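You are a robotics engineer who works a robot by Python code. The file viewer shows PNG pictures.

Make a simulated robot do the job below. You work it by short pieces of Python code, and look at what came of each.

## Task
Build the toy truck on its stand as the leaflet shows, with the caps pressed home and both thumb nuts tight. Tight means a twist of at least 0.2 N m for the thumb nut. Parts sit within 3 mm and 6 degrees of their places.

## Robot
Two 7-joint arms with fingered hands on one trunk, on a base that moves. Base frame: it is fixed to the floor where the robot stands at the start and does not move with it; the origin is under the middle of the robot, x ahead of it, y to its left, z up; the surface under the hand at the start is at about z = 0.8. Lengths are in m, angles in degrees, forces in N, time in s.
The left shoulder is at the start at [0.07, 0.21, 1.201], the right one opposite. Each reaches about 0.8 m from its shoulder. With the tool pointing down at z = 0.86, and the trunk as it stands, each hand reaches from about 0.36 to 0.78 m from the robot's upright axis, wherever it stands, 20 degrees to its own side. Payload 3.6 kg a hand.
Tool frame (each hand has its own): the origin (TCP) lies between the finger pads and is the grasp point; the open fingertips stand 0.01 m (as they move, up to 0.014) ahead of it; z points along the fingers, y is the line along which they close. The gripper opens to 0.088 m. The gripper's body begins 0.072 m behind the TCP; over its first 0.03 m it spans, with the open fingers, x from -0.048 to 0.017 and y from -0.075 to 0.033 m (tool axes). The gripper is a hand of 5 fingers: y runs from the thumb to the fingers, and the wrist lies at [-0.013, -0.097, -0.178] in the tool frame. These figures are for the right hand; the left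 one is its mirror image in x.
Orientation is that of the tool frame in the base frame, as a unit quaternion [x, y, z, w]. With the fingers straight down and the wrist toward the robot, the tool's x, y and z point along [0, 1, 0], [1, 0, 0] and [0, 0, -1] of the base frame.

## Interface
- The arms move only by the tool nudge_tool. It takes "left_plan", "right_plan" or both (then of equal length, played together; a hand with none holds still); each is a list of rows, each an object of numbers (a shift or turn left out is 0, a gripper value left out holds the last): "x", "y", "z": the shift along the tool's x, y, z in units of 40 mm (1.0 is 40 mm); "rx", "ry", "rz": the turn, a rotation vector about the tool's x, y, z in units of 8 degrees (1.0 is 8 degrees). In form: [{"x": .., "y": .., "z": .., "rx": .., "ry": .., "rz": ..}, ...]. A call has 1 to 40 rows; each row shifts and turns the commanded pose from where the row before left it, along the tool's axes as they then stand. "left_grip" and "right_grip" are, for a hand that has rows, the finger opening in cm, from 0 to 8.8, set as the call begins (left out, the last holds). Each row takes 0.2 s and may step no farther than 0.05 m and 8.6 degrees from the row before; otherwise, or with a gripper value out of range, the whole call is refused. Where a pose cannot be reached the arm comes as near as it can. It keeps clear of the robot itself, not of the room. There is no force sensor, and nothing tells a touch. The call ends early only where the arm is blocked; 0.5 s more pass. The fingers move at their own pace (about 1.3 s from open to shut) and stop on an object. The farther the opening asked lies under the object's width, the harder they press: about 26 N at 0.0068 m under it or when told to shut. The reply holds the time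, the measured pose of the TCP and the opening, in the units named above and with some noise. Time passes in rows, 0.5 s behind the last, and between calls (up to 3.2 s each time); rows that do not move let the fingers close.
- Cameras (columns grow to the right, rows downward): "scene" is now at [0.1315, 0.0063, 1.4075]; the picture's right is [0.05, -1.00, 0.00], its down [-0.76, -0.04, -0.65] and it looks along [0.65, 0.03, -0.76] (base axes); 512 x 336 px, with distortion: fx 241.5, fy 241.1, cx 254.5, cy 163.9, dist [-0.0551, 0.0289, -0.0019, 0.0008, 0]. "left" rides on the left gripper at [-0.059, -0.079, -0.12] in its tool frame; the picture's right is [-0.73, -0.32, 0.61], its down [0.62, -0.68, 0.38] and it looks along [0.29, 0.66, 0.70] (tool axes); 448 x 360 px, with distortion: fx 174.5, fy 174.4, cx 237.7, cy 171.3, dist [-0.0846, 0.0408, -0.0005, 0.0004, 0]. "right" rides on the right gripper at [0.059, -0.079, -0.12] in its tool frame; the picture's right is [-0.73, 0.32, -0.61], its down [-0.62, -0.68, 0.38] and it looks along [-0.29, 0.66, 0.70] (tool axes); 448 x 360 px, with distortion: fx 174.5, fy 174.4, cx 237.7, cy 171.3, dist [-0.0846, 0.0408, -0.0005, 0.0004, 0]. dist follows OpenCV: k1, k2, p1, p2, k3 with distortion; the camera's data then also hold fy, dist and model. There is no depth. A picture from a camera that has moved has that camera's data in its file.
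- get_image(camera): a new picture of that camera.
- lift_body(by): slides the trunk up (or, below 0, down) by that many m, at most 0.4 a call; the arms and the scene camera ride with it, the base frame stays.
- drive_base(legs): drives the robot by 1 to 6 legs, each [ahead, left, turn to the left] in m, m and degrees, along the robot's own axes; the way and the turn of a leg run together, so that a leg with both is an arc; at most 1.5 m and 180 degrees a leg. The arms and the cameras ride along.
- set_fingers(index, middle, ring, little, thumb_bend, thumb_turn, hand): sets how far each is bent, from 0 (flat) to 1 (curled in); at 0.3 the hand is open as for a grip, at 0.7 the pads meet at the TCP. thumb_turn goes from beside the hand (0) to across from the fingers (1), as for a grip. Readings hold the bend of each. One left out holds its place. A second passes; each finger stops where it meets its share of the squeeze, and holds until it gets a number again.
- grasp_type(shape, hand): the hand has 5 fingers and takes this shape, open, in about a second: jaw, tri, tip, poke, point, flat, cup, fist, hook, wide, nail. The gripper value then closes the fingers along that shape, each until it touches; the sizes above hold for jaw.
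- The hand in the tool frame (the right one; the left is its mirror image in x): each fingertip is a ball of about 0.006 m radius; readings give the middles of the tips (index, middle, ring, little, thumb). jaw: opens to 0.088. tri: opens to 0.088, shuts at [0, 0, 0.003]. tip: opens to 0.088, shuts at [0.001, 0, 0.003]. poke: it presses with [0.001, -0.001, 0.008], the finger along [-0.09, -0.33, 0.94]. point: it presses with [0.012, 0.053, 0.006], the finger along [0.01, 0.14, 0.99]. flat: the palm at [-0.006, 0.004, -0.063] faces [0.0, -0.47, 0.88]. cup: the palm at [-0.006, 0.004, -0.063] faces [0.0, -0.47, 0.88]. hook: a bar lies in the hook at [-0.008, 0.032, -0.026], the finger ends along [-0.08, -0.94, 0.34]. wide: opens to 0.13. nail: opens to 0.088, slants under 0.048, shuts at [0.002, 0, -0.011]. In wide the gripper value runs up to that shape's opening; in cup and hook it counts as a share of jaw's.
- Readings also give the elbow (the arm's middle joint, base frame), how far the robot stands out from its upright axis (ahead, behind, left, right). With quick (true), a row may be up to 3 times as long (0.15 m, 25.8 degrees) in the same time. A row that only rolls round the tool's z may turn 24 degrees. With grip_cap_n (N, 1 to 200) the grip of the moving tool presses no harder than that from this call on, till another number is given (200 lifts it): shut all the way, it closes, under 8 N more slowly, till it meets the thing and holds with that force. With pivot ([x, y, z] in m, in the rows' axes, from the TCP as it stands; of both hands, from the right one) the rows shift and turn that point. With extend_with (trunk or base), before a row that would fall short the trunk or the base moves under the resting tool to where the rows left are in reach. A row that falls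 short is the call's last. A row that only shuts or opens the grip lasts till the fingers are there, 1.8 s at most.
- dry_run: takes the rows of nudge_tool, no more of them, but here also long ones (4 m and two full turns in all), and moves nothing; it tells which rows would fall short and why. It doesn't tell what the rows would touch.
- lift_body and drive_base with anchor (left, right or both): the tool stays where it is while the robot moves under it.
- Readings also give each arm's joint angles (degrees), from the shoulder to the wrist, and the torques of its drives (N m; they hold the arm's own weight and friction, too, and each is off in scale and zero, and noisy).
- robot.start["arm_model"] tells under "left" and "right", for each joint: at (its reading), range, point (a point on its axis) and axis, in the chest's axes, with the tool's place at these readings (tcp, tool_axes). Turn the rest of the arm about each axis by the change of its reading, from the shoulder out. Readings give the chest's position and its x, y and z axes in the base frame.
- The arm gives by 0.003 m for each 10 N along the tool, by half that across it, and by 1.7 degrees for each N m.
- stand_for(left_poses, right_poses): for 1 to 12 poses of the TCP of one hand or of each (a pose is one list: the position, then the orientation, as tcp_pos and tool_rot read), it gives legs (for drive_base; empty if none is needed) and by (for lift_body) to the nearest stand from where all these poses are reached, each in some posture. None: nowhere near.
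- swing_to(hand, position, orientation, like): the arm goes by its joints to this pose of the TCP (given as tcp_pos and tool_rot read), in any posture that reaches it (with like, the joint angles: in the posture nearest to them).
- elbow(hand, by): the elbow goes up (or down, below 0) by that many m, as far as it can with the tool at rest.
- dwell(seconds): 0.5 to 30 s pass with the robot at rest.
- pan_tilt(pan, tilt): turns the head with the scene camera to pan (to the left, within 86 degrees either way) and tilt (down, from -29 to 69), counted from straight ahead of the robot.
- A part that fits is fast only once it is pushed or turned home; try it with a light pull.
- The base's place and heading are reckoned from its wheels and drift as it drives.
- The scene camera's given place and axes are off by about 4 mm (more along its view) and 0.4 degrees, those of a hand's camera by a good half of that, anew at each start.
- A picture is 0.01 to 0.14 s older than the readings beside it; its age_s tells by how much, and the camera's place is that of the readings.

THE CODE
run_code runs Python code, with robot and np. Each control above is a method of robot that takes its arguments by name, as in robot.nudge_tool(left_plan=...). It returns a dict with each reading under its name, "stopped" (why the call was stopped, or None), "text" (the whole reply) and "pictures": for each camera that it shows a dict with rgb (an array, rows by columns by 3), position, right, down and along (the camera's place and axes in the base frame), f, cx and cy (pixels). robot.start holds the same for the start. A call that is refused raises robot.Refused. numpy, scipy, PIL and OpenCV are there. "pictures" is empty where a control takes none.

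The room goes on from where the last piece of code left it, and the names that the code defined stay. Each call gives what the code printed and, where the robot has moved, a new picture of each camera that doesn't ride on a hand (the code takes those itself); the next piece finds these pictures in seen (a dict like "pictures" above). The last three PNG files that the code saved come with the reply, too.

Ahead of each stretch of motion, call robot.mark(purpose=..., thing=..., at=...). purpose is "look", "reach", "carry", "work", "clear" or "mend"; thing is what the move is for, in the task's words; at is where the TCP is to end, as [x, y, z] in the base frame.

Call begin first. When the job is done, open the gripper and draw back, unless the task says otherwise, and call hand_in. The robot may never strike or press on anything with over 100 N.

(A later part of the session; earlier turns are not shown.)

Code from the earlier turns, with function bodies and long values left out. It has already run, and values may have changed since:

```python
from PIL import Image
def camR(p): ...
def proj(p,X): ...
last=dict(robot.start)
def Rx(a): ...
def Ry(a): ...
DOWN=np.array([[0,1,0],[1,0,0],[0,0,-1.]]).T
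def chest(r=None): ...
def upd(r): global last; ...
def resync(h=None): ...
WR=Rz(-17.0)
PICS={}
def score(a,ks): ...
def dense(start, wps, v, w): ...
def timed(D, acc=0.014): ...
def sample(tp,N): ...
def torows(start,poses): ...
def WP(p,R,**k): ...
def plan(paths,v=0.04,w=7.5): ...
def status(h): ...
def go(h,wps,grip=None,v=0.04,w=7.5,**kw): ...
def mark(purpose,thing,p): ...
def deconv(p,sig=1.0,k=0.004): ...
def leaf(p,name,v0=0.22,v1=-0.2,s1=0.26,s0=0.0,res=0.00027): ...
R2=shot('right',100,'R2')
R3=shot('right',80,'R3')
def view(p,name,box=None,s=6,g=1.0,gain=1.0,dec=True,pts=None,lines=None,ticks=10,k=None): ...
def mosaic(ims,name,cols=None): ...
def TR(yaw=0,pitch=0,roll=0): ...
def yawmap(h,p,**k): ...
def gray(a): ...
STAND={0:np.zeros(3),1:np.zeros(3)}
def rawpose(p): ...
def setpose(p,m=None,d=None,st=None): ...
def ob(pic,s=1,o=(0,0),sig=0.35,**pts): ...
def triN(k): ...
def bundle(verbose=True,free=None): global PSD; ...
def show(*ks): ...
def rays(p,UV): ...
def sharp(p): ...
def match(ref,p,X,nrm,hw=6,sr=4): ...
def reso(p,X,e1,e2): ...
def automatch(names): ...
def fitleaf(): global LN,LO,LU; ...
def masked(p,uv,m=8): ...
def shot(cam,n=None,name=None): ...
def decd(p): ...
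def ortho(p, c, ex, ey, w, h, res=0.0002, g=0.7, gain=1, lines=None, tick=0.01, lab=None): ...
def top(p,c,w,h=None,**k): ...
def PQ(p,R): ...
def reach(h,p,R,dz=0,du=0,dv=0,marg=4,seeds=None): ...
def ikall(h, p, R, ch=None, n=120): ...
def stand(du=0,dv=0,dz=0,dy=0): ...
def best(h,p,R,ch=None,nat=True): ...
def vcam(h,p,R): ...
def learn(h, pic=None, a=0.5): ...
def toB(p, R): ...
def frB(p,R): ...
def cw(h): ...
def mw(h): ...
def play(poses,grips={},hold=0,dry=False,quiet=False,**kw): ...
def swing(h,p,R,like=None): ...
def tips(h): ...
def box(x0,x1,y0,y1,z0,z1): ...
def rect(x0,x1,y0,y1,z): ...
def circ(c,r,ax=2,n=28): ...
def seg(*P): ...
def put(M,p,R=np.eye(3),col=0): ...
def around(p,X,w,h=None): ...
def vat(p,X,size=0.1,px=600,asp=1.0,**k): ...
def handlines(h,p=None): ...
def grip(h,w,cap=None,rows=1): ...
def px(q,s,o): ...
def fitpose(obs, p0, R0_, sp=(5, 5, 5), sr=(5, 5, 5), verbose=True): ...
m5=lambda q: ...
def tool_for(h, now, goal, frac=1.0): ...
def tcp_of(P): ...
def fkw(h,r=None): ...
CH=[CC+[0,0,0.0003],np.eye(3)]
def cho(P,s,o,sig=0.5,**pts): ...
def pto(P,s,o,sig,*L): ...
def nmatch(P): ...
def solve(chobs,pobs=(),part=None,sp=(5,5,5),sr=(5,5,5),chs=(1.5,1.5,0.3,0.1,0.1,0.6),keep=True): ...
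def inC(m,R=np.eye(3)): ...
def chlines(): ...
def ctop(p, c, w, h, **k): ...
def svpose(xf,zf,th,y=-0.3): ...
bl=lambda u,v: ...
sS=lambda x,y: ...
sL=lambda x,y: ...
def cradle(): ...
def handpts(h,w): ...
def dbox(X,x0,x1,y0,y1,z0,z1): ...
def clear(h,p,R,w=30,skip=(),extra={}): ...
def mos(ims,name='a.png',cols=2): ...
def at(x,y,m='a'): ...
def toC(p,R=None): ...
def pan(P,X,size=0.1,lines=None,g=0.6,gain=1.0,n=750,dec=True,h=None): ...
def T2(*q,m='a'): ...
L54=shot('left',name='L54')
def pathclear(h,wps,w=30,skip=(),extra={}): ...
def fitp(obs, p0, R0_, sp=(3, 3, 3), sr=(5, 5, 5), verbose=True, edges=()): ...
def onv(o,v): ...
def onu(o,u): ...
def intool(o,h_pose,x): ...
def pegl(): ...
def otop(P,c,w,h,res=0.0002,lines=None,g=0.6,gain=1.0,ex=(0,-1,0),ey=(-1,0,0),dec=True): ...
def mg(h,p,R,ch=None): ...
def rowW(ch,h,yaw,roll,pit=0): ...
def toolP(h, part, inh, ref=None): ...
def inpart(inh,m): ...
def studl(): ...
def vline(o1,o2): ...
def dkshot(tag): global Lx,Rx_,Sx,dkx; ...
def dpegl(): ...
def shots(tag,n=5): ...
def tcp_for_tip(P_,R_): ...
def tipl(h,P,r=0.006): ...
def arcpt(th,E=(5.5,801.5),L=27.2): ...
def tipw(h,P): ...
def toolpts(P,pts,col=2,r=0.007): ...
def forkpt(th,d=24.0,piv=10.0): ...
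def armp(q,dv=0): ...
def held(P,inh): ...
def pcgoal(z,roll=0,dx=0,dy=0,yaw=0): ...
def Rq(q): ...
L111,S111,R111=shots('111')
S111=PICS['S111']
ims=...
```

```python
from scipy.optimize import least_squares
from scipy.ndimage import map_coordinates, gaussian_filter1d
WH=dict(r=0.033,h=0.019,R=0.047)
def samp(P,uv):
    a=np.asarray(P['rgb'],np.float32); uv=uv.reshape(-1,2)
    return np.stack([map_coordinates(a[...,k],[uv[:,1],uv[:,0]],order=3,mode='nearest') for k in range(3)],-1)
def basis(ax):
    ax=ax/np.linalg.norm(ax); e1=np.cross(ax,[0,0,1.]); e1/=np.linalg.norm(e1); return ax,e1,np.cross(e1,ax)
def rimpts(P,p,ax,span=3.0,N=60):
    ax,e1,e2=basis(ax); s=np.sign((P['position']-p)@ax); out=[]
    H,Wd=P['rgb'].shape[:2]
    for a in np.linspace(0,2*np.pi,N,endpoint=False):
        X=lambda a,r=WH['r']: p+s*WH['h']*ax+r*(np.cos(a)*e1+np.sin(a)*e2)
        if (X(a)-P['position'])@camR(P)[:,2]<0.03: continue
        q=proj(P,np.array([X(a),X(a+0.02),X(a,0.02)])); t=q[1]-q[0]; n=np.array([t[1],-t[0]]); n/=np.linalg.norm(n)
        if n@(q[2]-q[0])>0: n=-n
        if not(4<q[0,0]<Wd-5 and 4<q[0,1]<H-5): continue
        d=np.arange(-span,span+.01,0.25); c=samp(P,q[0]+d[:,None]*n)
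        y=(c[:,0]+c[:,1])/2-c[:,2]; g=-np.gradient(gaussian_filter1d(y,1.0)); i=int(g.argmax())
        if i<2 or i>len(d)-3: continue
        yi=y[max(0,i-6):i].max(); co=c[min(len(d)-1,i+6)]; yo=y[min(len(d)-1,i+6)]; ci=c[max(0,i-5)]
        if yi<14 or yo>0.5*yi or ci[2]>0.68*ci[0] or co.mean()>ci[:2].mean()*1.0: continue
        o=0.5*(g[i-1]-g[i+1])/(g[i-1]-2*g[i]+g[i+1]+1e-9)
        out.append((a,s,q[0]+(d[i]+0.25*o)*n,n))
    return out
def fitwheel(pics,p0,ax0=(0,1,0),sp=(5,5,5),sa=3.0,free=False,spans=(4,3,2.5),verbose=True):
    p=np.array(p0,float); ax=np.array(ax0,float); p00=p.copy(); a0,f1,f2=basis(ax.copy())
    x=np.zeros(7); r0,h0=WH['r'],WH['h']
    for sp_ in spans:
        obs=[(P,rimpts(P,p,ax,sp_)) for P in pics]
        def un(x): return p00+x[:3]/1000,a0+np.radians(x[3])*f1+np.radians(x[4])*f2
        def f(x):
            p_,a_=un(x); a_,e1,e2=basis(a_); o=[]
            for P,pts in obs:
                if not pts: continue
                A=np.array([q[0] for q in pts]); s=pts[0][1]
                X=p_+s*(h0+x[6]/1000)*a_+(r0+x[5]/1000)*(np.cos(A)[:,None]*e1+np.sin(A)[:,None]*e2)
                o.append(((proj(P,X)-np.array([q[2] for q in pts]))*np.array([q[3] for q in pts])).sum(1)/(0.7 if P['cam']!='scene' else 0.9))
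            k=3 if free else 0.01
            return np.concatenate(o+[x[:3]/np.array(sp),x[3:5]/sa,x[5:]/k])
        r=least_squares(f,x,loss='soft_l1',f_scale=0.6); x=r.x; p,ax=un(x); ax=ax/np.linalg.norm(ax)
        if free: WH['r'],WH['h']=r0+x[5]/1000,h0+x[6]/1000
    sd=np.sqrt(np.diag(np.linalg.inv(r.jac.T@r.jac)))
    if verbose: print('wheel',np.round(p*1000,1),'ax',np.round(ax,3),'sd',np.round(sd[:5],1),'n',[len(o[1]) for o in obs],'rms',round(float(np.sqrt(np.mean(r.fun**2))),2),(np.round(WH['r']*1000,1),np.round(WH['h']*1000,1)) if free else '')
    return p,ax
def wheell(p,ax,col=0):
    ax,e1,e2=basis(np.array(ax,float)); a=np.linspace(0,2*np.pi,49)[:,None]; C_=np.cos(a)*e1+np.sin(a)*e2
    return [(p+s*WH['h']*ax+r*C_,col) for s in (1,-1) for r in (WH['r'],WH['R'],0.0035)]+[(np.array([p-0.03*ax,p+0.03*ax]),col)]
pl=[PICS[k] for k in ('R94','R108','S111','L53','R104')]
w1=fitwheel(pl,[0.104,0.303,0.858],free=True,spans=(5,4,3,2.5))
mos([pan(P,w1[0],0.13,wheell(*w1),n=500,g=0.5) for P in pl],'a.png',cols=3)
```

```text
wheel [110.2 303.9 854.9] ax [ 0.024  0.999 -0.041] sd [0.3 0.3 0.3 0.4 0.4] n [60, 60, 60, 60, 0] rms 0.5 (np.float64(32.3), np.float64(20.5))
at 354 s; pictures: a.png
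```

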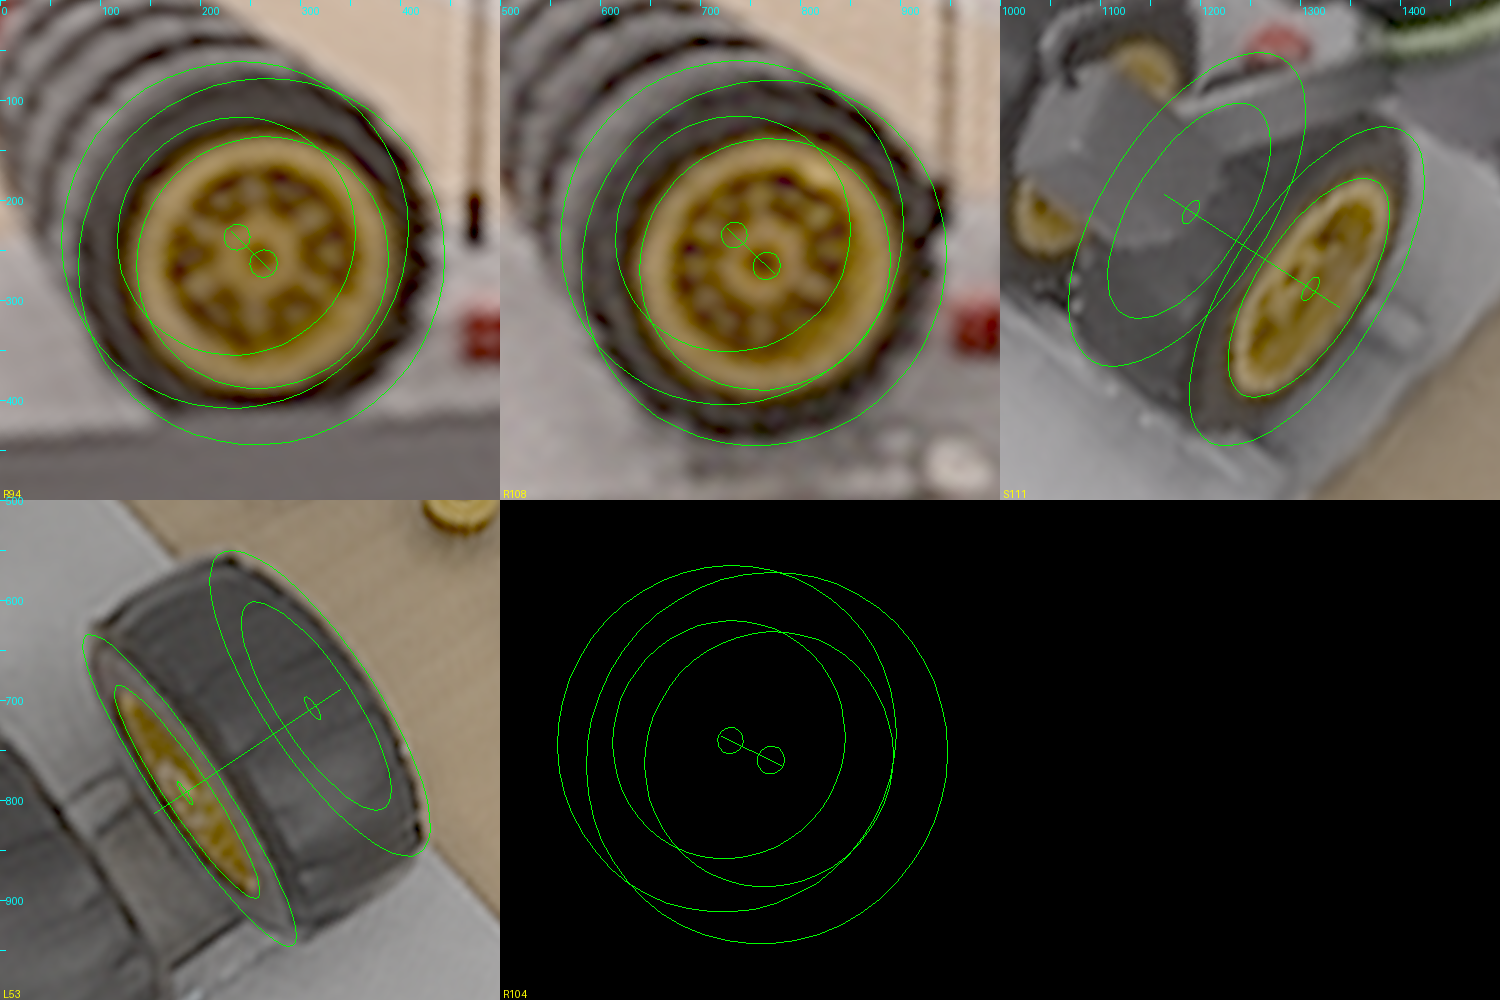

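```python
WH.update(R=0.045,h=0.020)
Sn=[k for k in PICS if k[0]=='S']; print([(k,PICS[k]['stand']) for k in Sn[:12]])
pl=[PICS[k] for k in ('S111','S109','S104','L5','L13')]
WL=[w1[0]]
for v in (0.382,0.460,0.538):
    pl_=[PICS[k] for k in (('S104','S108','L13','L14') if v<0.4 else ('S111','S104','L5'))]
    WL.append(fitwheel(pl_,[0.110,v,0.855],sa=0.5,sp=(4,6,1),spans=(4,3,2.5))[0])
mos([pan(P,[0.11,0.42,0.855],0.34,sum([wheell(p,(0,1,0)) for p in WL],[]),n=700,g=0.5) for P in (PICS['S104'],PICS['L5'])],'a.png')
AX={k:inC((1.7+sx*91.8,-1.3+sy*120.3,-5.6))[0] for k,sx,sy in (('FL',-1,1),('RL',1,1),('FR',-1,-1),('RR',1,-1))}
print(AX, CH[1])
def wpose(c,roll,depth=0.034):
    R=TR(-90,0,roll); return np.array(c)-R[:,2]*(depth+0.003),R
print(np.round(TR(-90,0,20),2))
import itertools
res=[]
for du,dv,dy in itertools.product((-0.06,-0.10,-0.14),(0,0.06,0.12),(0,12,24)):
    ch=stand(du,dv,0,dy)
    row=[]
    for roll in (0,15,30):
        pk_=[mg('left',*wpose(c,roll),ch) for c in (WL[0],WL[3])]
        pl_=[min(mg('left',*wpose(AX[k]+[0,np.sign(AX[k][1])*d,0],roll),ch) for d in (0.025,-0.03)) for k in AX]
        row.append(pk_+pl_)
    print(du,dv,dy,row)
```

```text
[('S0', 0), ('S1', 1), ('S2', 1), ('S3', 1), ('S4', 2), ('S5', 2), ('S6', 2), ('S7', 2), ('S8', 2), ('S9', 2), ('S10', 2), ('S11', 2)]
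wheel [112.9 377.9 854.4] ax [ 0.044  0.998 -0.032] sd [0.5 0.2 0.6 0.3 0.4] n [31, 33, 49, 16] rms 0.99 
wheel [111.6 457.1 853.4] ax [-0.076  0.992  0.099] sd [0.4 0.6 0.5 0.8 0.8] n [59, 60, 18] rms 1.57 
wheel [116.6 538.1 854.7] ax [-0.083  0.958  0.276] sd [1.3 1.3 1.1 1.1 1.2] n [54, 54, 0] rms 3.4 
{'FL': array([-0.0817,  0.1152,  0.8638]), 'RL': array([0.1019, 0.1152, 0.8637]), 'FR': array([-0.0817, -0.1254,  0.8636]), 'RR': array([ 0.1019, -0.1254,  0.8636])} [[ 1.     -0.0001  0.0002]
 [ 0.0001  1.     -0.0006]
 [-0.0002  0.0006  1.    ]]
[[ 0.94  0.    0.34]
 [ 0.   -1.    0.  ]
 [ 0.34  0.   -0.94]]
-0.06 0 0 [[26, -9, 5, 37, 26, 34], [41, 11, -5, 32, 19, 37], [32, 20, -10, 22, 15, 37]]
-0.06 0 12 [[25, -99, 13, 35, 24, 13], [39, 8, 3, 42, 22, 19], [40, 20, -4, 31, 17, 22]]
-0.06 0 24 [[20, -99, 23, 32, 11, -99], [36, -99, 12, 42, 12, 1], [48, 17, 4, 42, 12, 7]]
-0.06 0.06 0 [[32, 7, 7, 40, 27, 21], [38, 20, -3, 33, 23, 25], [28, 26, -8, 23, 16, 27]]
-0.06 0.06 12 [[29, 2, 16, 38, 13, -99], [42, 19, 6, 45, 12, 6], [36, 29, -1, 33, 11, 10]]
-0.06 0.06 24 [[24, -99, 25, 26, -1, -99], [39, 14, 15, 34, 1, -99], [46, 27, 7, 38, 1, -7]]
-0.06 0.12 0 [[36, 15, 11, 41, 15, -99], [35, 28, 2, 37, 14, 11], [25, 31, -2, 27, 11, 14]]
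-0.06 0.12 12 [[34, 12, 21, 35, 0, -99], [44, 26, 11, 40, 1, -99], [34, 37, 5, 38, 0, -5]]
-0.06 0.12 24 [[29, 4, 30, 16, -15, -99], [42, 23, 20, 24, -12, -99], [45, 35, 13, 28, -10, -99]]
-0.1 0 0 [[23, -99, 13, 36, 33, 29], [38, 4, 2, 42, 24, 35], [41, 17, -4, 31, 19, 37]]
-0.1 0 12 [[20, -99, 22, 32, 24, -99], [35, -99, 10, 43, 24, 15], [49, 16, 3, 41, 21, 20]]
-0.1 0 24 [[12, -99, 32, 25, 9, -99], [31, -99, 20, 37, 11, -14], [45, 3, 11, 44, 12, 2]]
-0.1 0.06 0 [[29, -2, 14, 38, 28, 9], [43, 16, 4, 43, 26, 22], [36, 26, -2, 32, 20, 26]]
-0.1 0.06 12 [[25, -99, 24, 34, 12, -99], [40, 14, 13, 44, 13, -3], [45, 26, 5, 43, 12, 7]]
-0.1 0.06 24 [[17, -99, 34, 17, -3, -99], [36, -99, 22, 28, 0, -99], [49, 23, 14, 35, 1, -19]]
-0.1 0.12 0 [[33, 10, 18, 40, 16, -99], [44, 25, 9, 45, 15, 4], [34, 35, 3, 36, 13, 12]]
-0.1 0.12 12 [[28, 3, 29, 30, -1, -99], [43, 23, 18, 37, 1, -99], [44, 34, 11, 41, 1, -99]]
-0.1 0.12 24 [[22, -99, 30, 3, -20, -99], [40, 17, 28, 18, -14, -99], [49, 31, 19, 25, -11, -99]]
-0.14 0 0 [[18, -99, 21, 31, 38, 10], [33, -99, 10, 44, 30, 31], [47, 12, 2, 40, 24, 35]]
-0.14 0 12 [[12, -99, 31, 25, 23, -99], [31, -99, 19, 42, 24, 6], [45, -2, 10, 50, 23, 16]]
-0.14 0 24 [[-99, -99, 39, -99, 6, -99], [25, -99, 28, 30, 10, -99], [41, -99, 19, 39, 12, -8]]
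-0.14 0.06 0 [[24, -99, 23, 34, 27, -99], [40, 10, 12, 45, 27, 16], [46, 23, 4, 41, 24, 23]]
-0.14 0.06 12 [[18, -99, 33, 27, 10, -99], [36, -99, 21, 42, 13, -99], [50, 22, 12, 48, 13, 0]]
-0.14 0.06 24 [[-99, -99, 37, -99, -7, -99], [30, -99, 31, 21, -2, -99], [47, 6, 22, 30, 0, -99]]
-0.14 0.12 0 [[28, -1, 26, 35, 15, -99], [43, 20, 16, 45, 16, -99], [43, 32, 9, 45, 15, 6]]
-0.14 0.12 12 [[22, -99, 37, 14, -5, -99], [41, 16, 26, 32, 0, -99], [52, 30, 17, 38, 1, -99]]
-0.14 0.12 24 [[-99, -99, 28, -99, -99, -99], [34, -99, 31, 10, -17, -99], [49, 26, 27, 20, -13, -99]]
at 354 s; pictures: a.png
```

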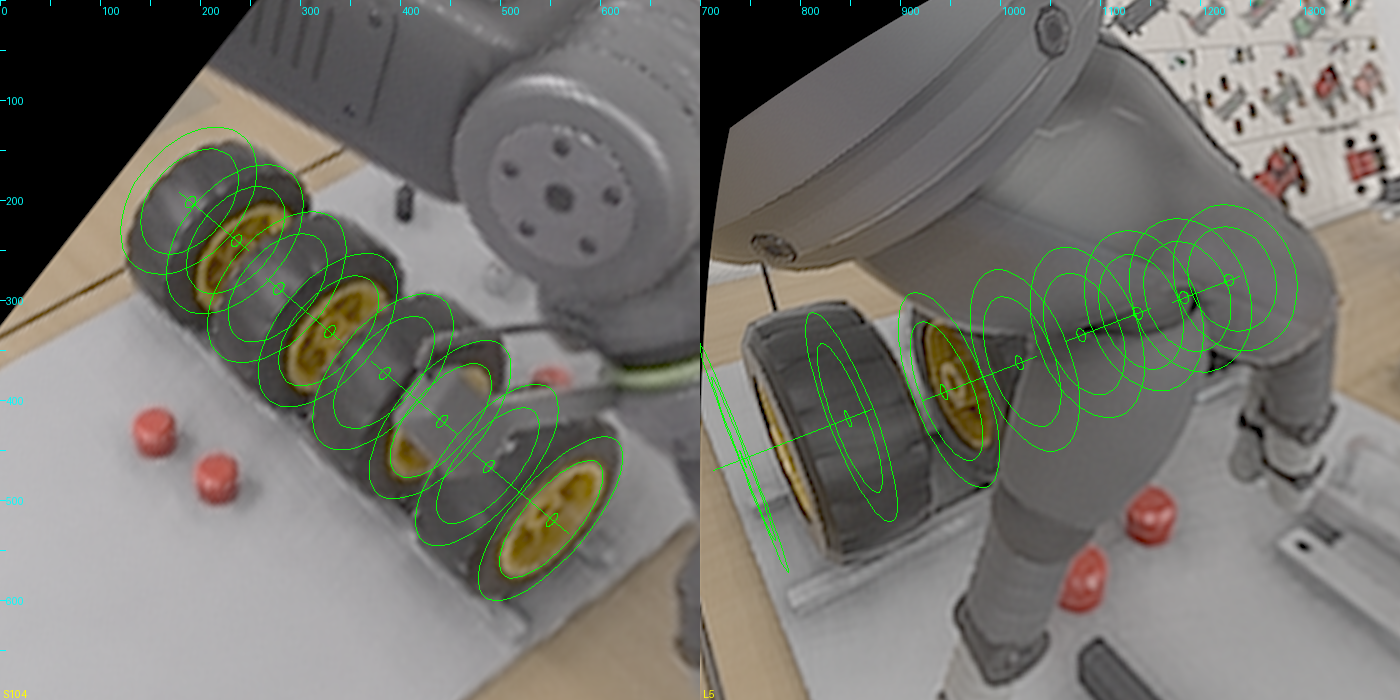

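```python
WL=[w1[0]]
for v in (0.377,0.450,0.523):
    pl_=[PICS[k] for k in (('S104','S108','L13','L14') if v<0.4 else ('S111','S104','L5','L6'))]
    WL.append(fitwheel(pl_,[0.110,v,0.855],sa=0.1,sp=(4,6,1),spans=(3,2.5,2.5))[0])
mos([pan(P,[0.11,0.42,0.855],0.34,sum([wheell(p,(0,1,0)) for p in WL],[]),n=700,g=0.5) for P in (PICS['S104'],PICS['L5'])]+[pan(PICS['L5'],[0.025,0.445,0.812],0.09,None,n=700,g=0.5),pan(PICS['L54'],[0.196,0.3675,0.812],0.05,None,n=700,g=0.5)],'a.png')
CAPS=[np.array(x) for x in ((-0.10,0.31,0.813),(0.025,0.425,0.813),(0.022,0.468,0.813),(0.196,0.3675,0.813))]
def cap_pick(h,c,rho,ch):
    o=[]
    for yaw in ((30,60,90,120) if h=='right' else (-30,-60,-90,-120)):
        R=TR(yaw,0,rho if h=='left' else -rho); o.append(mg(h,c,R,ch))
    return max(o)
def cap_place(h,k,rho,ch):
    s=1 if h=='left' else -1; o=[]
    for spin in (-30,0,30,60):
        R=Ry(spin)@Rx(-s*(90-rho))@DOWN; o.append(mg(h,AX[k]+[0,s*0.005,0],R,ch))
    return o
print(np.round(TR(90,0,-40),2),np.round(Rx(-50)@DOWN,2))
for du,dv,dy in ((-0.10,0.06,0),(-0.06,0.06,0),(-0.06,0.12,12),(-0.06,0.18,12),(-0.10,0.18,12),(-0.06,0.18,24),(-0.06,0.24,12)):
    ch=stand(du,dv,0,dy); rho=40
    print(du,dv,dy,'R pick',[cap_pick('right',c,rho,ch) for c in CAPS[:3]],'place',[cap_place('right',k,rho,ch) for k in ('FR','RR')],'L pick',[cap_pick('left',c,rho,ch) for c in CAPS[1:]],'place',[cap_place('left',k,rho,ch) for k in ('FL','RL')])
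```

```text
wheel [112.3 377.5 856. ] ax [ 0.032  0.999 -0.003] sd [0.5 0.2 0.5 0.3 0.3] n [32, 33, 45, 30] rms 1.92 
wheel [112.3 450.5 854.6] ax [ 0.036  0.999 -0.002] sd [0.4 0.2 0.5 0.4 0.2] n [44, 44, 56, 0] rms 1.95 
wheel [112.3 524.2 853.5] ax [ 0.013  1.    -0.021] sd [0.4 0.1 0.5 0.2 0.4] n [36, 37, 40, 22] rms 1.5 
[[-0.77  0.    0.64]
 [ 0.    1.   -0.  ]
 [-0.64  0.   -0.77]] [[ 0.    1.    0.  ]
 [ 0.64  0.   -0.77]
 [-0.77  0.   -0.64]]
-0.1 0.06 0 R pick [21, -99, -99] place [[36, 32, 39, 26], [44, 47, 28, -99]] L pick [35, 33, 58] place [[18, 10, 14, 28], [44, 42, 51, 29]]
-0.06 0.06 0 R pick [22, -15, -99] place [[31, 26, 31, 27], [46, 51, 34, 1]] L pick [29, 27, 51] place [[15, 5, 8, 20], [36, 33, 43, 35]]
-0.06 0.12 12 R pick [31, 19, 10] place [[30, 28, 29, 23], [38, 44, 31, 4]] L pick [33, 37, 56] place [[22, 15, 19, 32], [48, 46, 50, 32]]
-0.06 0.18 12 R pick [24, 30, 22] place [[26, 26, 24, 16], [30, 35, 23, -99]] L pick [41, 34, 59] place [[28, 21, 25, 38], [42, 45, 41, 30]]
-0.1 0.18 12 R pick [30, 27, 19] place [[28, 31, 32, 15], [29, 32, 17, -99]] L pick [38, 38, 51] place [[32, 26, 31, 42], [39, 42, 37, 9]]
-0.06 0.18 24 R pick [21, 45, 37] place [[18, 19, 17, 8], [28, 33, 24, 0]] L pick [39, 38, 44] place [[34, 28, 33, 34], [30, 30, 23, -5]]
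-0.06 0.24 12 R pick [19, 41, 33] place [[18, 23, 21, 9], [21, 26, 12, -99]] L pick [39, 41, 57] place [[36, 28, 30, 37], [33, 34, 31, 19]]
at 354 s; pictures: a.png
```

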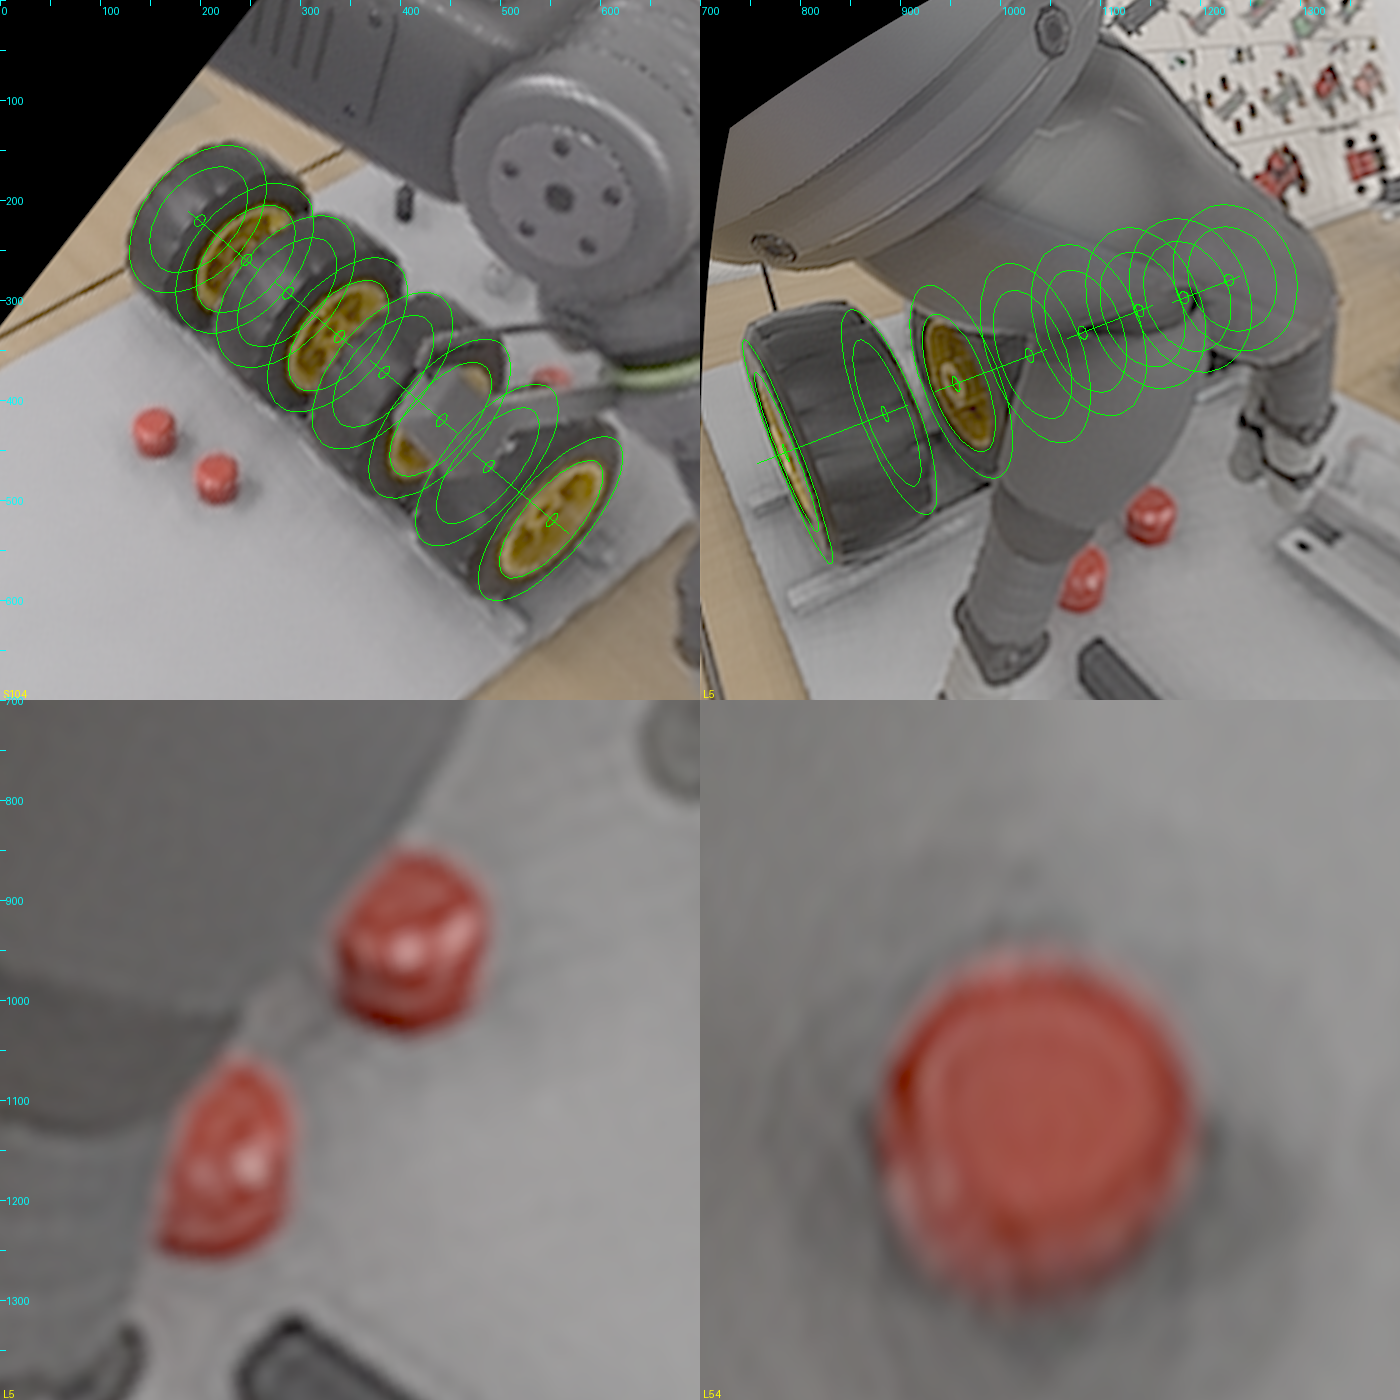

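```python
def visible(h,p,R,pts,m=6):
    q=vcam(h,p,R); X=np.array(pts)
    if ((X-q['position'])@q['along']).min()<0.03: return False
    uv=proj(q,X); return not any(masked(q,u,m) for u in uv)
def wheelpts(c,r=0.034): return [np.array(c)+r*np.array([np.cos(a),0,np.sin(a)]) for a in np.arange(0,6.28,1.047)]
ch4=stand(-0.10,0.06,0,0)
def obsearch(h,pts,us,vs,zs,yaws,pits,rolls,ch,n=8):
    out=[]
    for u,v,z,y,pt,ro in itertools.product(us,vs,zs,yaws,pits,rolls):
        p=np.array([u,v,z]); R=TR(y,pt,ro)
        if visible(h,p,R,pts):
            cpos=vcam(h,p,R)['position']; out.append((np.linalg.norm(np.array(pts)-cpos,axis=1).max(),u,v,z,y,pt,ro,np.round(cpos,2).tolist()))
    out.sort(); k=0
    for o in out:
        m=mg(h,np.array(o[1:4]),TR(*o[4:7]),ch)
        if m>=12: print(round(o[0],3),o[1:],m); k+=1
        if k>=n: break
ptsL=wheelpts(AX['FL']+[0,0.005,0])+wheelpts(AX['RL']+[0,0.005,0])
obsearch('right',ptsL,(0.0,0.04,0.08,0.12),(-0.13,-0.09,-0.06),(0.93,0.96),(20,40,60,80,100),(0,15),(0,-15),ch4)
print()
ptsR=wheelpts(AX['FR']-[0,0.045,0])+wheelpts(AX['RR']-[0,0.045,0])
obsearch('right',ptsR,(0.04,0.08,0.12),(-0.34,-0.30,-0.27),(0.88,0.92),(20,40,60,80,100),(0,15),(0,-15),ch4)
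```

```text
0.35 (0.08, -0.06, 0.93, 80, 0, 0, [0.01, -0.13, 1.05]) 30
0.354 (0.04, -0.06, 0.93, 60, 0, 0, [-0.05, -0.1, 1.05]) 40
0.357 (0.08, -0.06, 0.96, 60, 0, 0, [-0.01, -0.1, 1.08]) 39
0.361 (0.0, -0.06, 0.93, 40, 0, 0, [-0.1, -0.07, 1.05]) 31
0.363 (0.04, -0.06, 0.93, 60, 15, 0, [-0.07, -0.12, 1.03]) 46
0.366 (0.12, -0.06, 0.93, 80, 15, 0, [0.04, -0.16, 1.03]) 21
0.366 (0.08, -0.06, 0.96, 80, 15, -15, [-0.03, -0.15, 1.04]) 41
0.369 (0.08, -0.06, 0.96, 80, 0, 0, [0.01, -0.13, 1.08]) 28

0.305 (0.04, -0.3, 0.88, 60, 15, 0, [-0.07, -0.36, 0.98]) 21
0.318 (0.04, -0.3, 0.92, 60, 0, 0, [-0.05, -0.34, 1.04]) 26
0.332 (0.04, -0.34, 0.88, 60, 15, 0, [-0.07, -0.4, 0.98]) 13
0.341 (0.04, -0.34, 0.92, 60, 0, 0, [-0.05, -0.38, 1.04]) 20
0.351 (0.04, -0.34, 0.92, 60, 15, 0, [-0.07, -0.4, 1.02]) 14
at 354 s; pictures: none, as the robot has not moved
```

```python
def legs_for(du,dv,dy=0):
    c,Rc=chest(); d=Rc.T@(WR@np.array([du,dv,0])); return [[float(d[0]),float(d[1]),float(dy)]]
print(legs_for(-0.10,0.06), np.round(chest()[1],3))
def wgrasp(c,roll,r=0.036):
    R=TR(-90,0,roll); return np.array(c)+[0,0,r]-R[:,2]*0.003,R
g=wgrasp(WL[0],3)
mark('reach','wheel',g[0])
upd(robot.drive_base(legs=legs_for(-0.10,0.06),anchor='both')); print(last['text'][:300])
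STAND[4]=STAND[3].copy(); CUR=4; resync(); status('left'); status('right')
upd(robot.grasp_type(shape='tri',hand='left')); tips('left')
wl=[WP(g[0]+[-0.005,-0.02,0.06],g[1]),WP(g[0]+[0,0.002,0.025],g[1],v=0.015)]
wr=[WP([0.06,-0.07,0.947],TR(65))]
print(pathclear('left',wl,56),pathclear('right',wr,30))
play(plan({'left':wl,'right':wr},v=0.03),{'left':5.5})
L112,S112,R112=shots('112'); bundle(['L112','S112','R112'])
tips('left'); print(np.round(tipw('left',L112)*1000,1))
mos([pan(L112,WL[0]+[0,0.02,0.02],0.16,wheell(WL[0],(0,1,0))+tipl('left',L112),n=700),pan(S112,WL[0]+[0,0.0,0.02],0.16,wheell(WL[0],(0,1,0))+tipl('left',L112),n=700)],'a.png')
Image.fromarray(np.asarray(R112['rgb']).astype(np.uint8)).resize((1344,1080),Image.BICUBIC).save('b.png')
```

```text
[[-0.11037023249022848, 0.03766081228213309, 0.0]] [[ 0.874  0.487  0.003]
 [-0.487  0.874 -0.001]
 [-0.003 -0.001  1.   ]]
t: 357.2
left_tcp_pos: [0.6406, 0.2567, 0.9579]
left_tool_rot: [0.997, -0.082, 0.0, -0.002]
left_grip_width: 0.0265
left_shape: tip
left_bend: [0.56, 0.93, 0.95, 0.96, 0.58, 1.0]
left_fingertips: [[-0.0008, 0.0215, 0.004], [0.0083, -0.003, -0.0404], [0.0212, -0.0055, -0.0467], [0.0298, -0.0063, -0.0
left tcp [0.043  0.1347 0.9579] err mm [0. 0. 0.] deg [0. 0. 0.] w 0.0265 q [90.1, 52.6, -101.8, 108.0, 98.8, -43.4, -20.8]
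right tcp [ 0.0155 -0.0886  0.9548] err mm [0. 0. 0.] deg [0. 0. 0.] w 0.0397 q [97.4, 29.4, -115.5, 75.4, 141.6, -71.4, -97.6]
tri 0.0802 bend [0.32, 0.34, 0.95, 0.96, 0.34, 0.98] tips [[-7.2, 46.6, 3.8], [7.3, 46.4, 3.4], [21.2, -5.5, -46.7], [29.8, -6.3, -52.5], [0.1, -49.7, 1.4]]
[(83, 'axR', 1), (82, 'axR', 1), (60, 'wheels', 9), (45, 'wheels', 9), (43, 'wheels', 9), (38, 'wheels', 9), (29, 'wheels', 9), (17, 'wheels', 9), (9, 'wheels', 9)] [(61, 'deck', 1), (59, 'deck', 1), (57, 'deck', 1), (55, 'deck', 1), (53, 'deck', 0), (51, 'deck', 0), (49, 'deck', 0), (48, 'deck', 0)]
left tcp [0.1089 0.3056 0.9186] err mm [-1.1 -0.4 -0.3] deg [-0.5  0.   0.1] w 0.0549 q [80.4, 64.8, -95.5, 85.5, 122.5, -56.3, -73.0]
right tcp [ 0.0615 -0.0699  0.9477] err mm [1.5 0.1 0.7] deg [-0.1  0.1  0.2] w 0.0397 q [102.4, 32.7, -122.3, 87.7, 131.3, -35.1, -47.0]
scene [ 6.88 -2.75 -4.86  0.07  0.11 -0.39] +- [0.54 0.61 0.35 0.04 0.04 0.02]
left [ 1.3   1.17  2.32 -0.15 -0.01 -0.29] +- [0.21 0.22 0.22 0.03 0.02 0.02]
right [-0.07 -0.95 -2.37  0.04  0.21  0.46] +- [0.25 0.2  0.23 0.03 0.02 0.02]
{0: array([-0.05, -2.44, -0.37]), 2: array([-0.26,  0.16, -0.  ]), 3: array([-0.85,  2.92,  0.39]), 4: array([-1.25,  2.67,  0.28])}
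L112 21 med 0.18 [-0.14  0.33 -0.31  0.1  -0.05  0.02] []
S112 43 med 0.05 [ 0.22  0.02 -0.08  0.   -0.    0.  ] []
R112 16 med 0.11 [-0.   -0.34  0.17 -0.   -0.04 -0.04] []
tri 0.0549 bend [0.45, 0.45, 0.95, 0.96, 0.45, 0.99] tips [[-7.2, 32.8, 4.3], [7.3, 34.5, 3.2], [21.2, -5.5, -46.7], [29.8, -6.3, -52.5], [0.6, -34.0, 2.0]]
[[102.5 272.7 913.1]
 [110.1 339.5 915.5]]
at 361 s; pictures: scene, a.png, b.png
```

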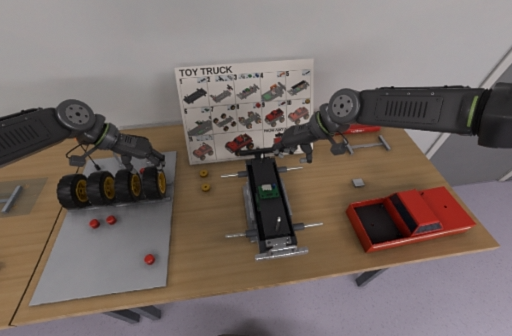

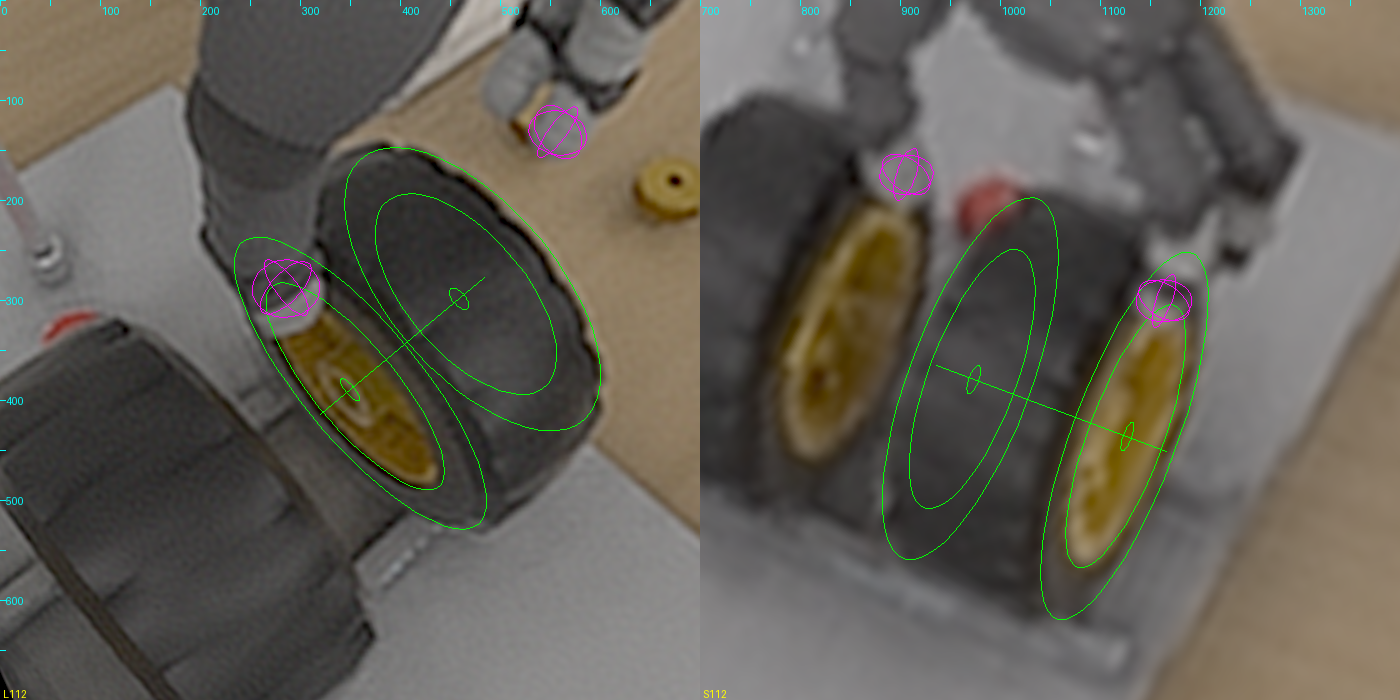

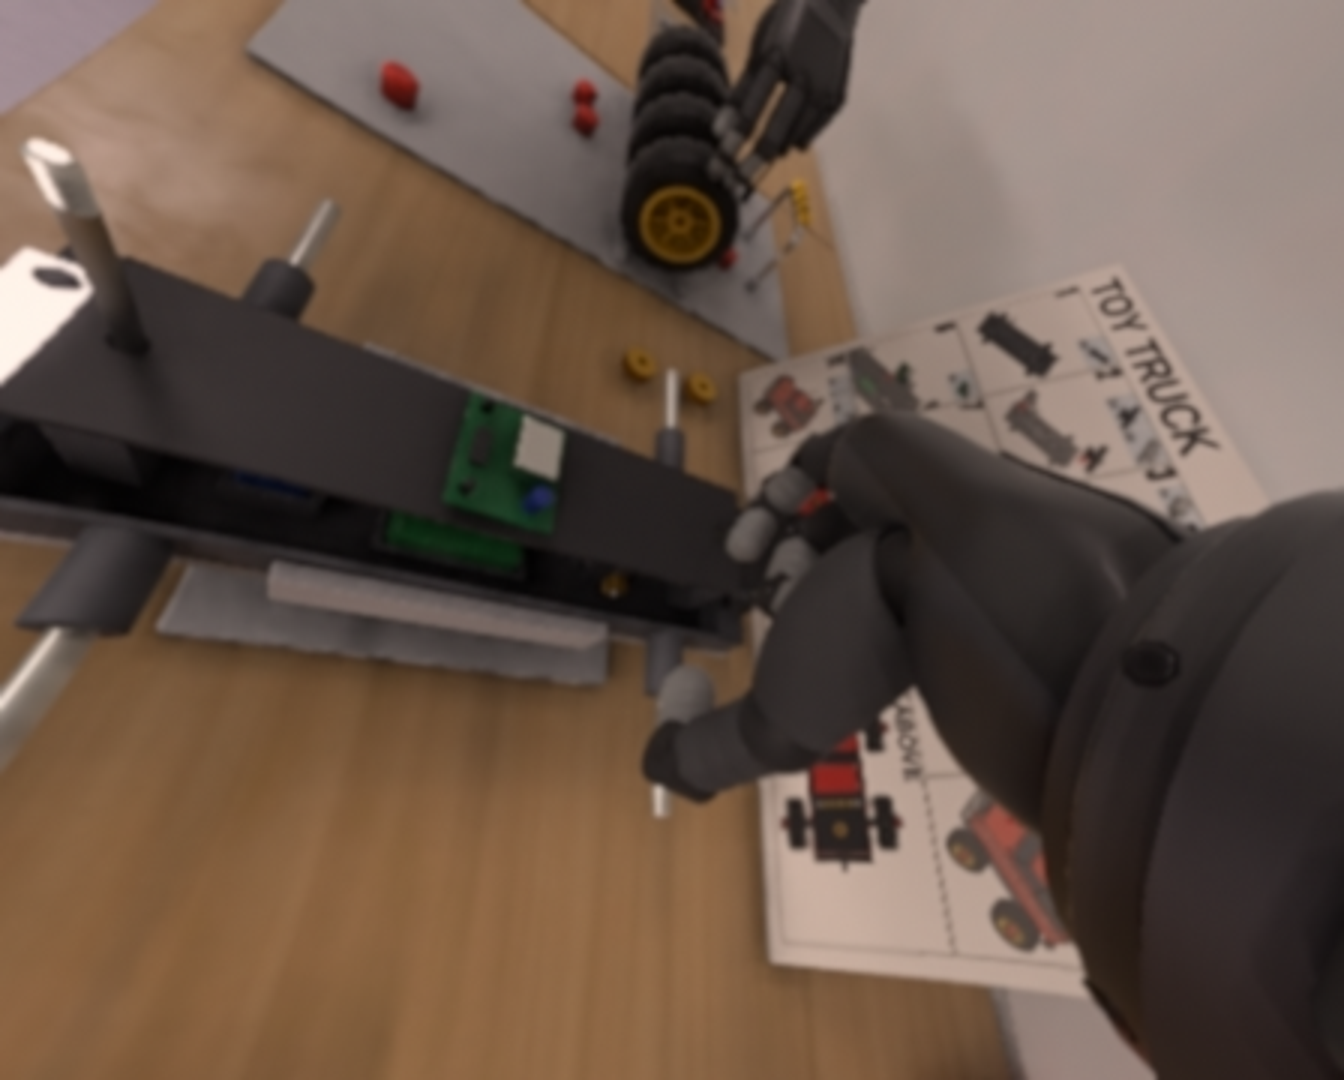

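```python
w1=fitwheel([L112,S112,R112,PICS['R108']],WL[0],free=True,spans=(3,2.5,2.5),sa=1)
def axl(k,col=1):
    t=AX[k]; s=np.sign(t[1]); a=np.linspace(0,2*np.pi,25)[:,None]; C_=np.cos(a)*np.array([1.,0,0])+np.sin(a)*np.array([0,0,1.])
    return [(t+0.003*C_,col),(t-[0,s*0.0503,0]+0.003*C_,col),(t-[0,s*0.0503,0]+0.008*C_,col),(np.array([t,t-[0,s*0.0503,0]]),col)]
ims=[]
for k,names in (('RL',('R112','S112','L112','L109')),('FL',('R112','S112','L111','R111')),('FR',('R94','S112','R108','S111')),('RR',('R112','S112','R111','L111'))):
    for n_ in names: ims.append(pan(PICS[n_],AX[k]-[0,np.sign(AX[k][1])*0.024,0],0.07,axl(k),n=370,g=0.7))
mos(ims,'a.png',cols=4)
```

```text
wheel [111.2 304.1 854.9] ax [ 0.027  0.999 -0.031] sd [0.3 0.3 0.4 0.4 0.3] n [43, 51, 60, 60] rms 0.55 (np.float64(32.1), np.float64(20.1))
at 361 s; pictures: a.png
```

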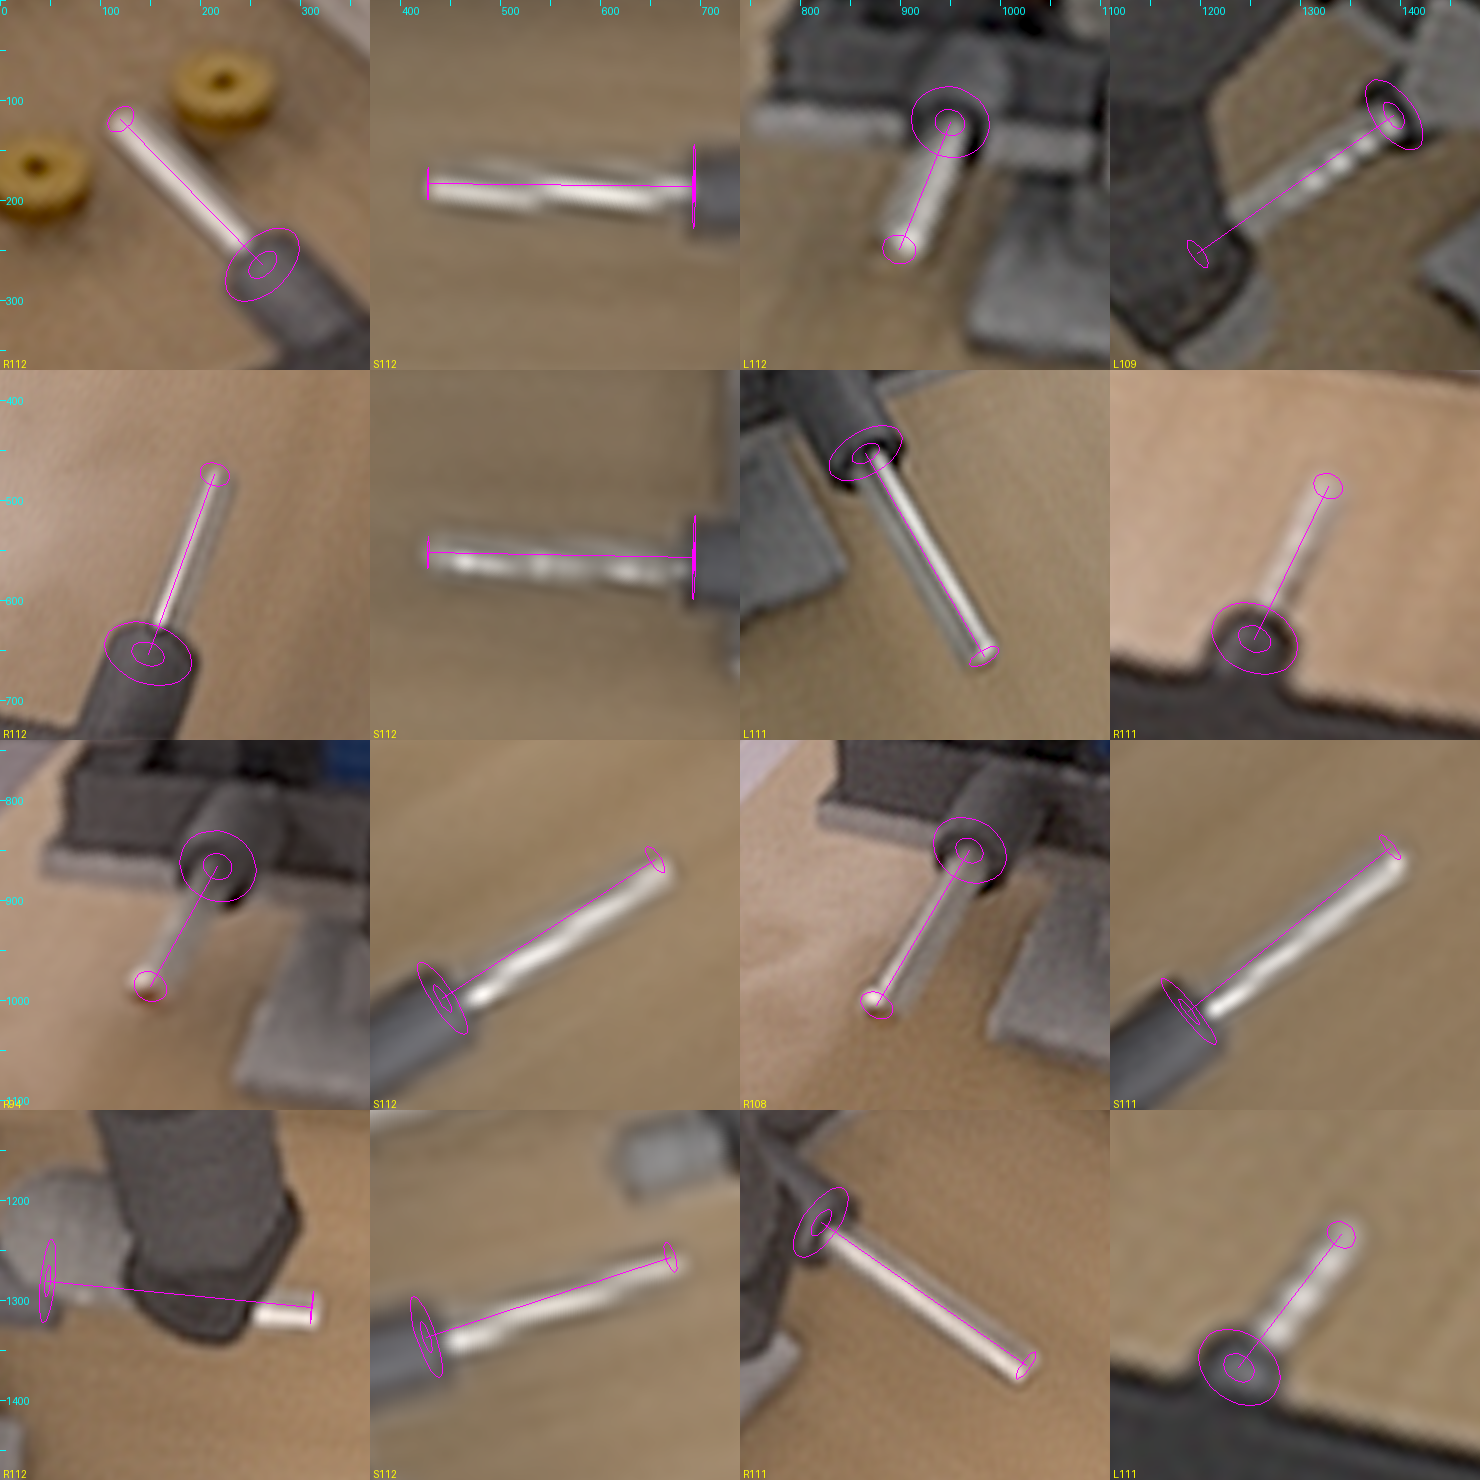

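```python
def axobs(P,t,s):
    out=[]
    for d in (0.006,0.012,0.018,0.024,0.030,0.036,0.042):
        X=t-[0,s*d,0]
        if (X-P['position'])@P['along']<0.05: continue
        q=proj(P,np.array([X,X+[0,0.002,0]]))
        if masked(P,q[0],8): continue
        tt=q[1]-q[0]; n=np.array([tt[1],-tt[0]])/np.linalg.norm(tt)
        rad=0.0032*P['f']/np.linalg.norm(X-P['position'])*1.2; sp=rad+4.5
        dd=np.linspace(-sp,sp,41); c=samp(P,q[0]+dd[:,None]*n); y=c[:,0]-c[:,2]
        a,b=y[:3].mean(),y[-3:].mean()
        if min(a,b)<25 or abs(a-b)>0.2*max(a,b): continue
        w=1-y/np.linspace(a,b,41)
        if w.max()<0.25: continue
        w=np.clip(w-0.3*w.max(),0,None); out.append((P,X[1],q[0]+n*(w@dd/w.sum()),n))
    return out
def fitax(k,names):
    t=AX[k].copy(); s=np.sign(t[1])
    for it in range(2):
        O=sum([axobs(PICS[n_],t,s) for n_ in names],[])
        def f(x): return np.array([((proj(P,np.array([[x[0]/1000,v,x[1]/1000]]))[0]-q)@n)/np.hypot(0.15,0.0005*P['f']/np.linalg.norm(t-P['position'])) for P,v,q,n in O])
        r=least_squares(f,t[[0,2]]*1000,loss='soft_l1'); t[[0,2]]=r.x/1000
    per={}
    for o,e in zip(O,r.fun): per.setdefault(o[0]['name'],[]).append(e)
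    print(k,np.round(t*1000,1),np.round(np.sqrt(np.diag(np.linalg.inv(r.jac.T@r.jac))*6),2),{a:round(float(np.mean(b)),1) for a,b in per.items()})
    return t
names=[a+str(i) for i in (93,94,97,104,108,109,111,112) for a in 'LSR' if a+str(i) in PICS]
AX2={k:fitax(k,names) for k in AX}
```

```text
FL [-81.6 115.2 861.5] [0.12 0.41] {'L93': -1.1, 'S93': 0.2, 'R93': -0.8, 'L94': 0.2, 'S94': 0.2, 'L97': 0.2, 'S97': -0.0, 'L104': 0.2, 'S104': 0.2, 'L108': 0.2, 'S108': 0.1, 'L109': -0.9, 'S109': 0.3, 'L111': 0.1, 'S111': -0.3, 'R111': -0.9, 'L112': 0.1, 'S112': -0.5, 'R112': 1.3}
RL [102.6 115.2 862.5] [1.37 2.15] {'L93': -0.1, 'S93': -0.1, 'R93': 0.3, 'L94': 0.1, 'S94': 0.2, 'L97': 0.1, 'S97': -0.2, 'L104': 0.1, 'S104': 0.1, 'L108': 0.1, 'S108': 0.3, 'L109': -0.2, 'S109': 0.0, 'L111': -0.2, 'S111': -0.3, 'S112': -0.7, 'R112': 1.3}
FR [ -82.7 -125.4  860.7] [0.13 0.38] {'L93': -1.0, 'S93': 0.1, 'L94': 0.2, 'S94': 0.3, 'R94': 0.7, 'L97': 0.1, 'S97': -0.0, 'R97': -0.1, 'L104': -0.0, 'S104': 0.3, 'L108': 0.1, 'S108': 0.2, 'R108': 2.4, 'L109': -1.3, 'S109': 0.0, 'R109': 0.4, 'L111': -0.2, 'S111': -0.3, 'R111': -0.3, 'S112': 0.2}
RR [ 103.5 -125.4  859.4] [0.32 0.66] {'L93': 0.1, 'L94': 0.4, 'S94': -0.2, 'L97': 0.3, 'S97': -0.3, 'L104': 0.8, 'S104': 0.2, 'L108': 0.2, 'S108': -0.4, 'S109': -0.6, 'R109': -0.0, 'L111': 0.5, 'R111': -0.7, 'S112': -0.1}
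at 361 s; pictures: none, as the robot has not moved
```

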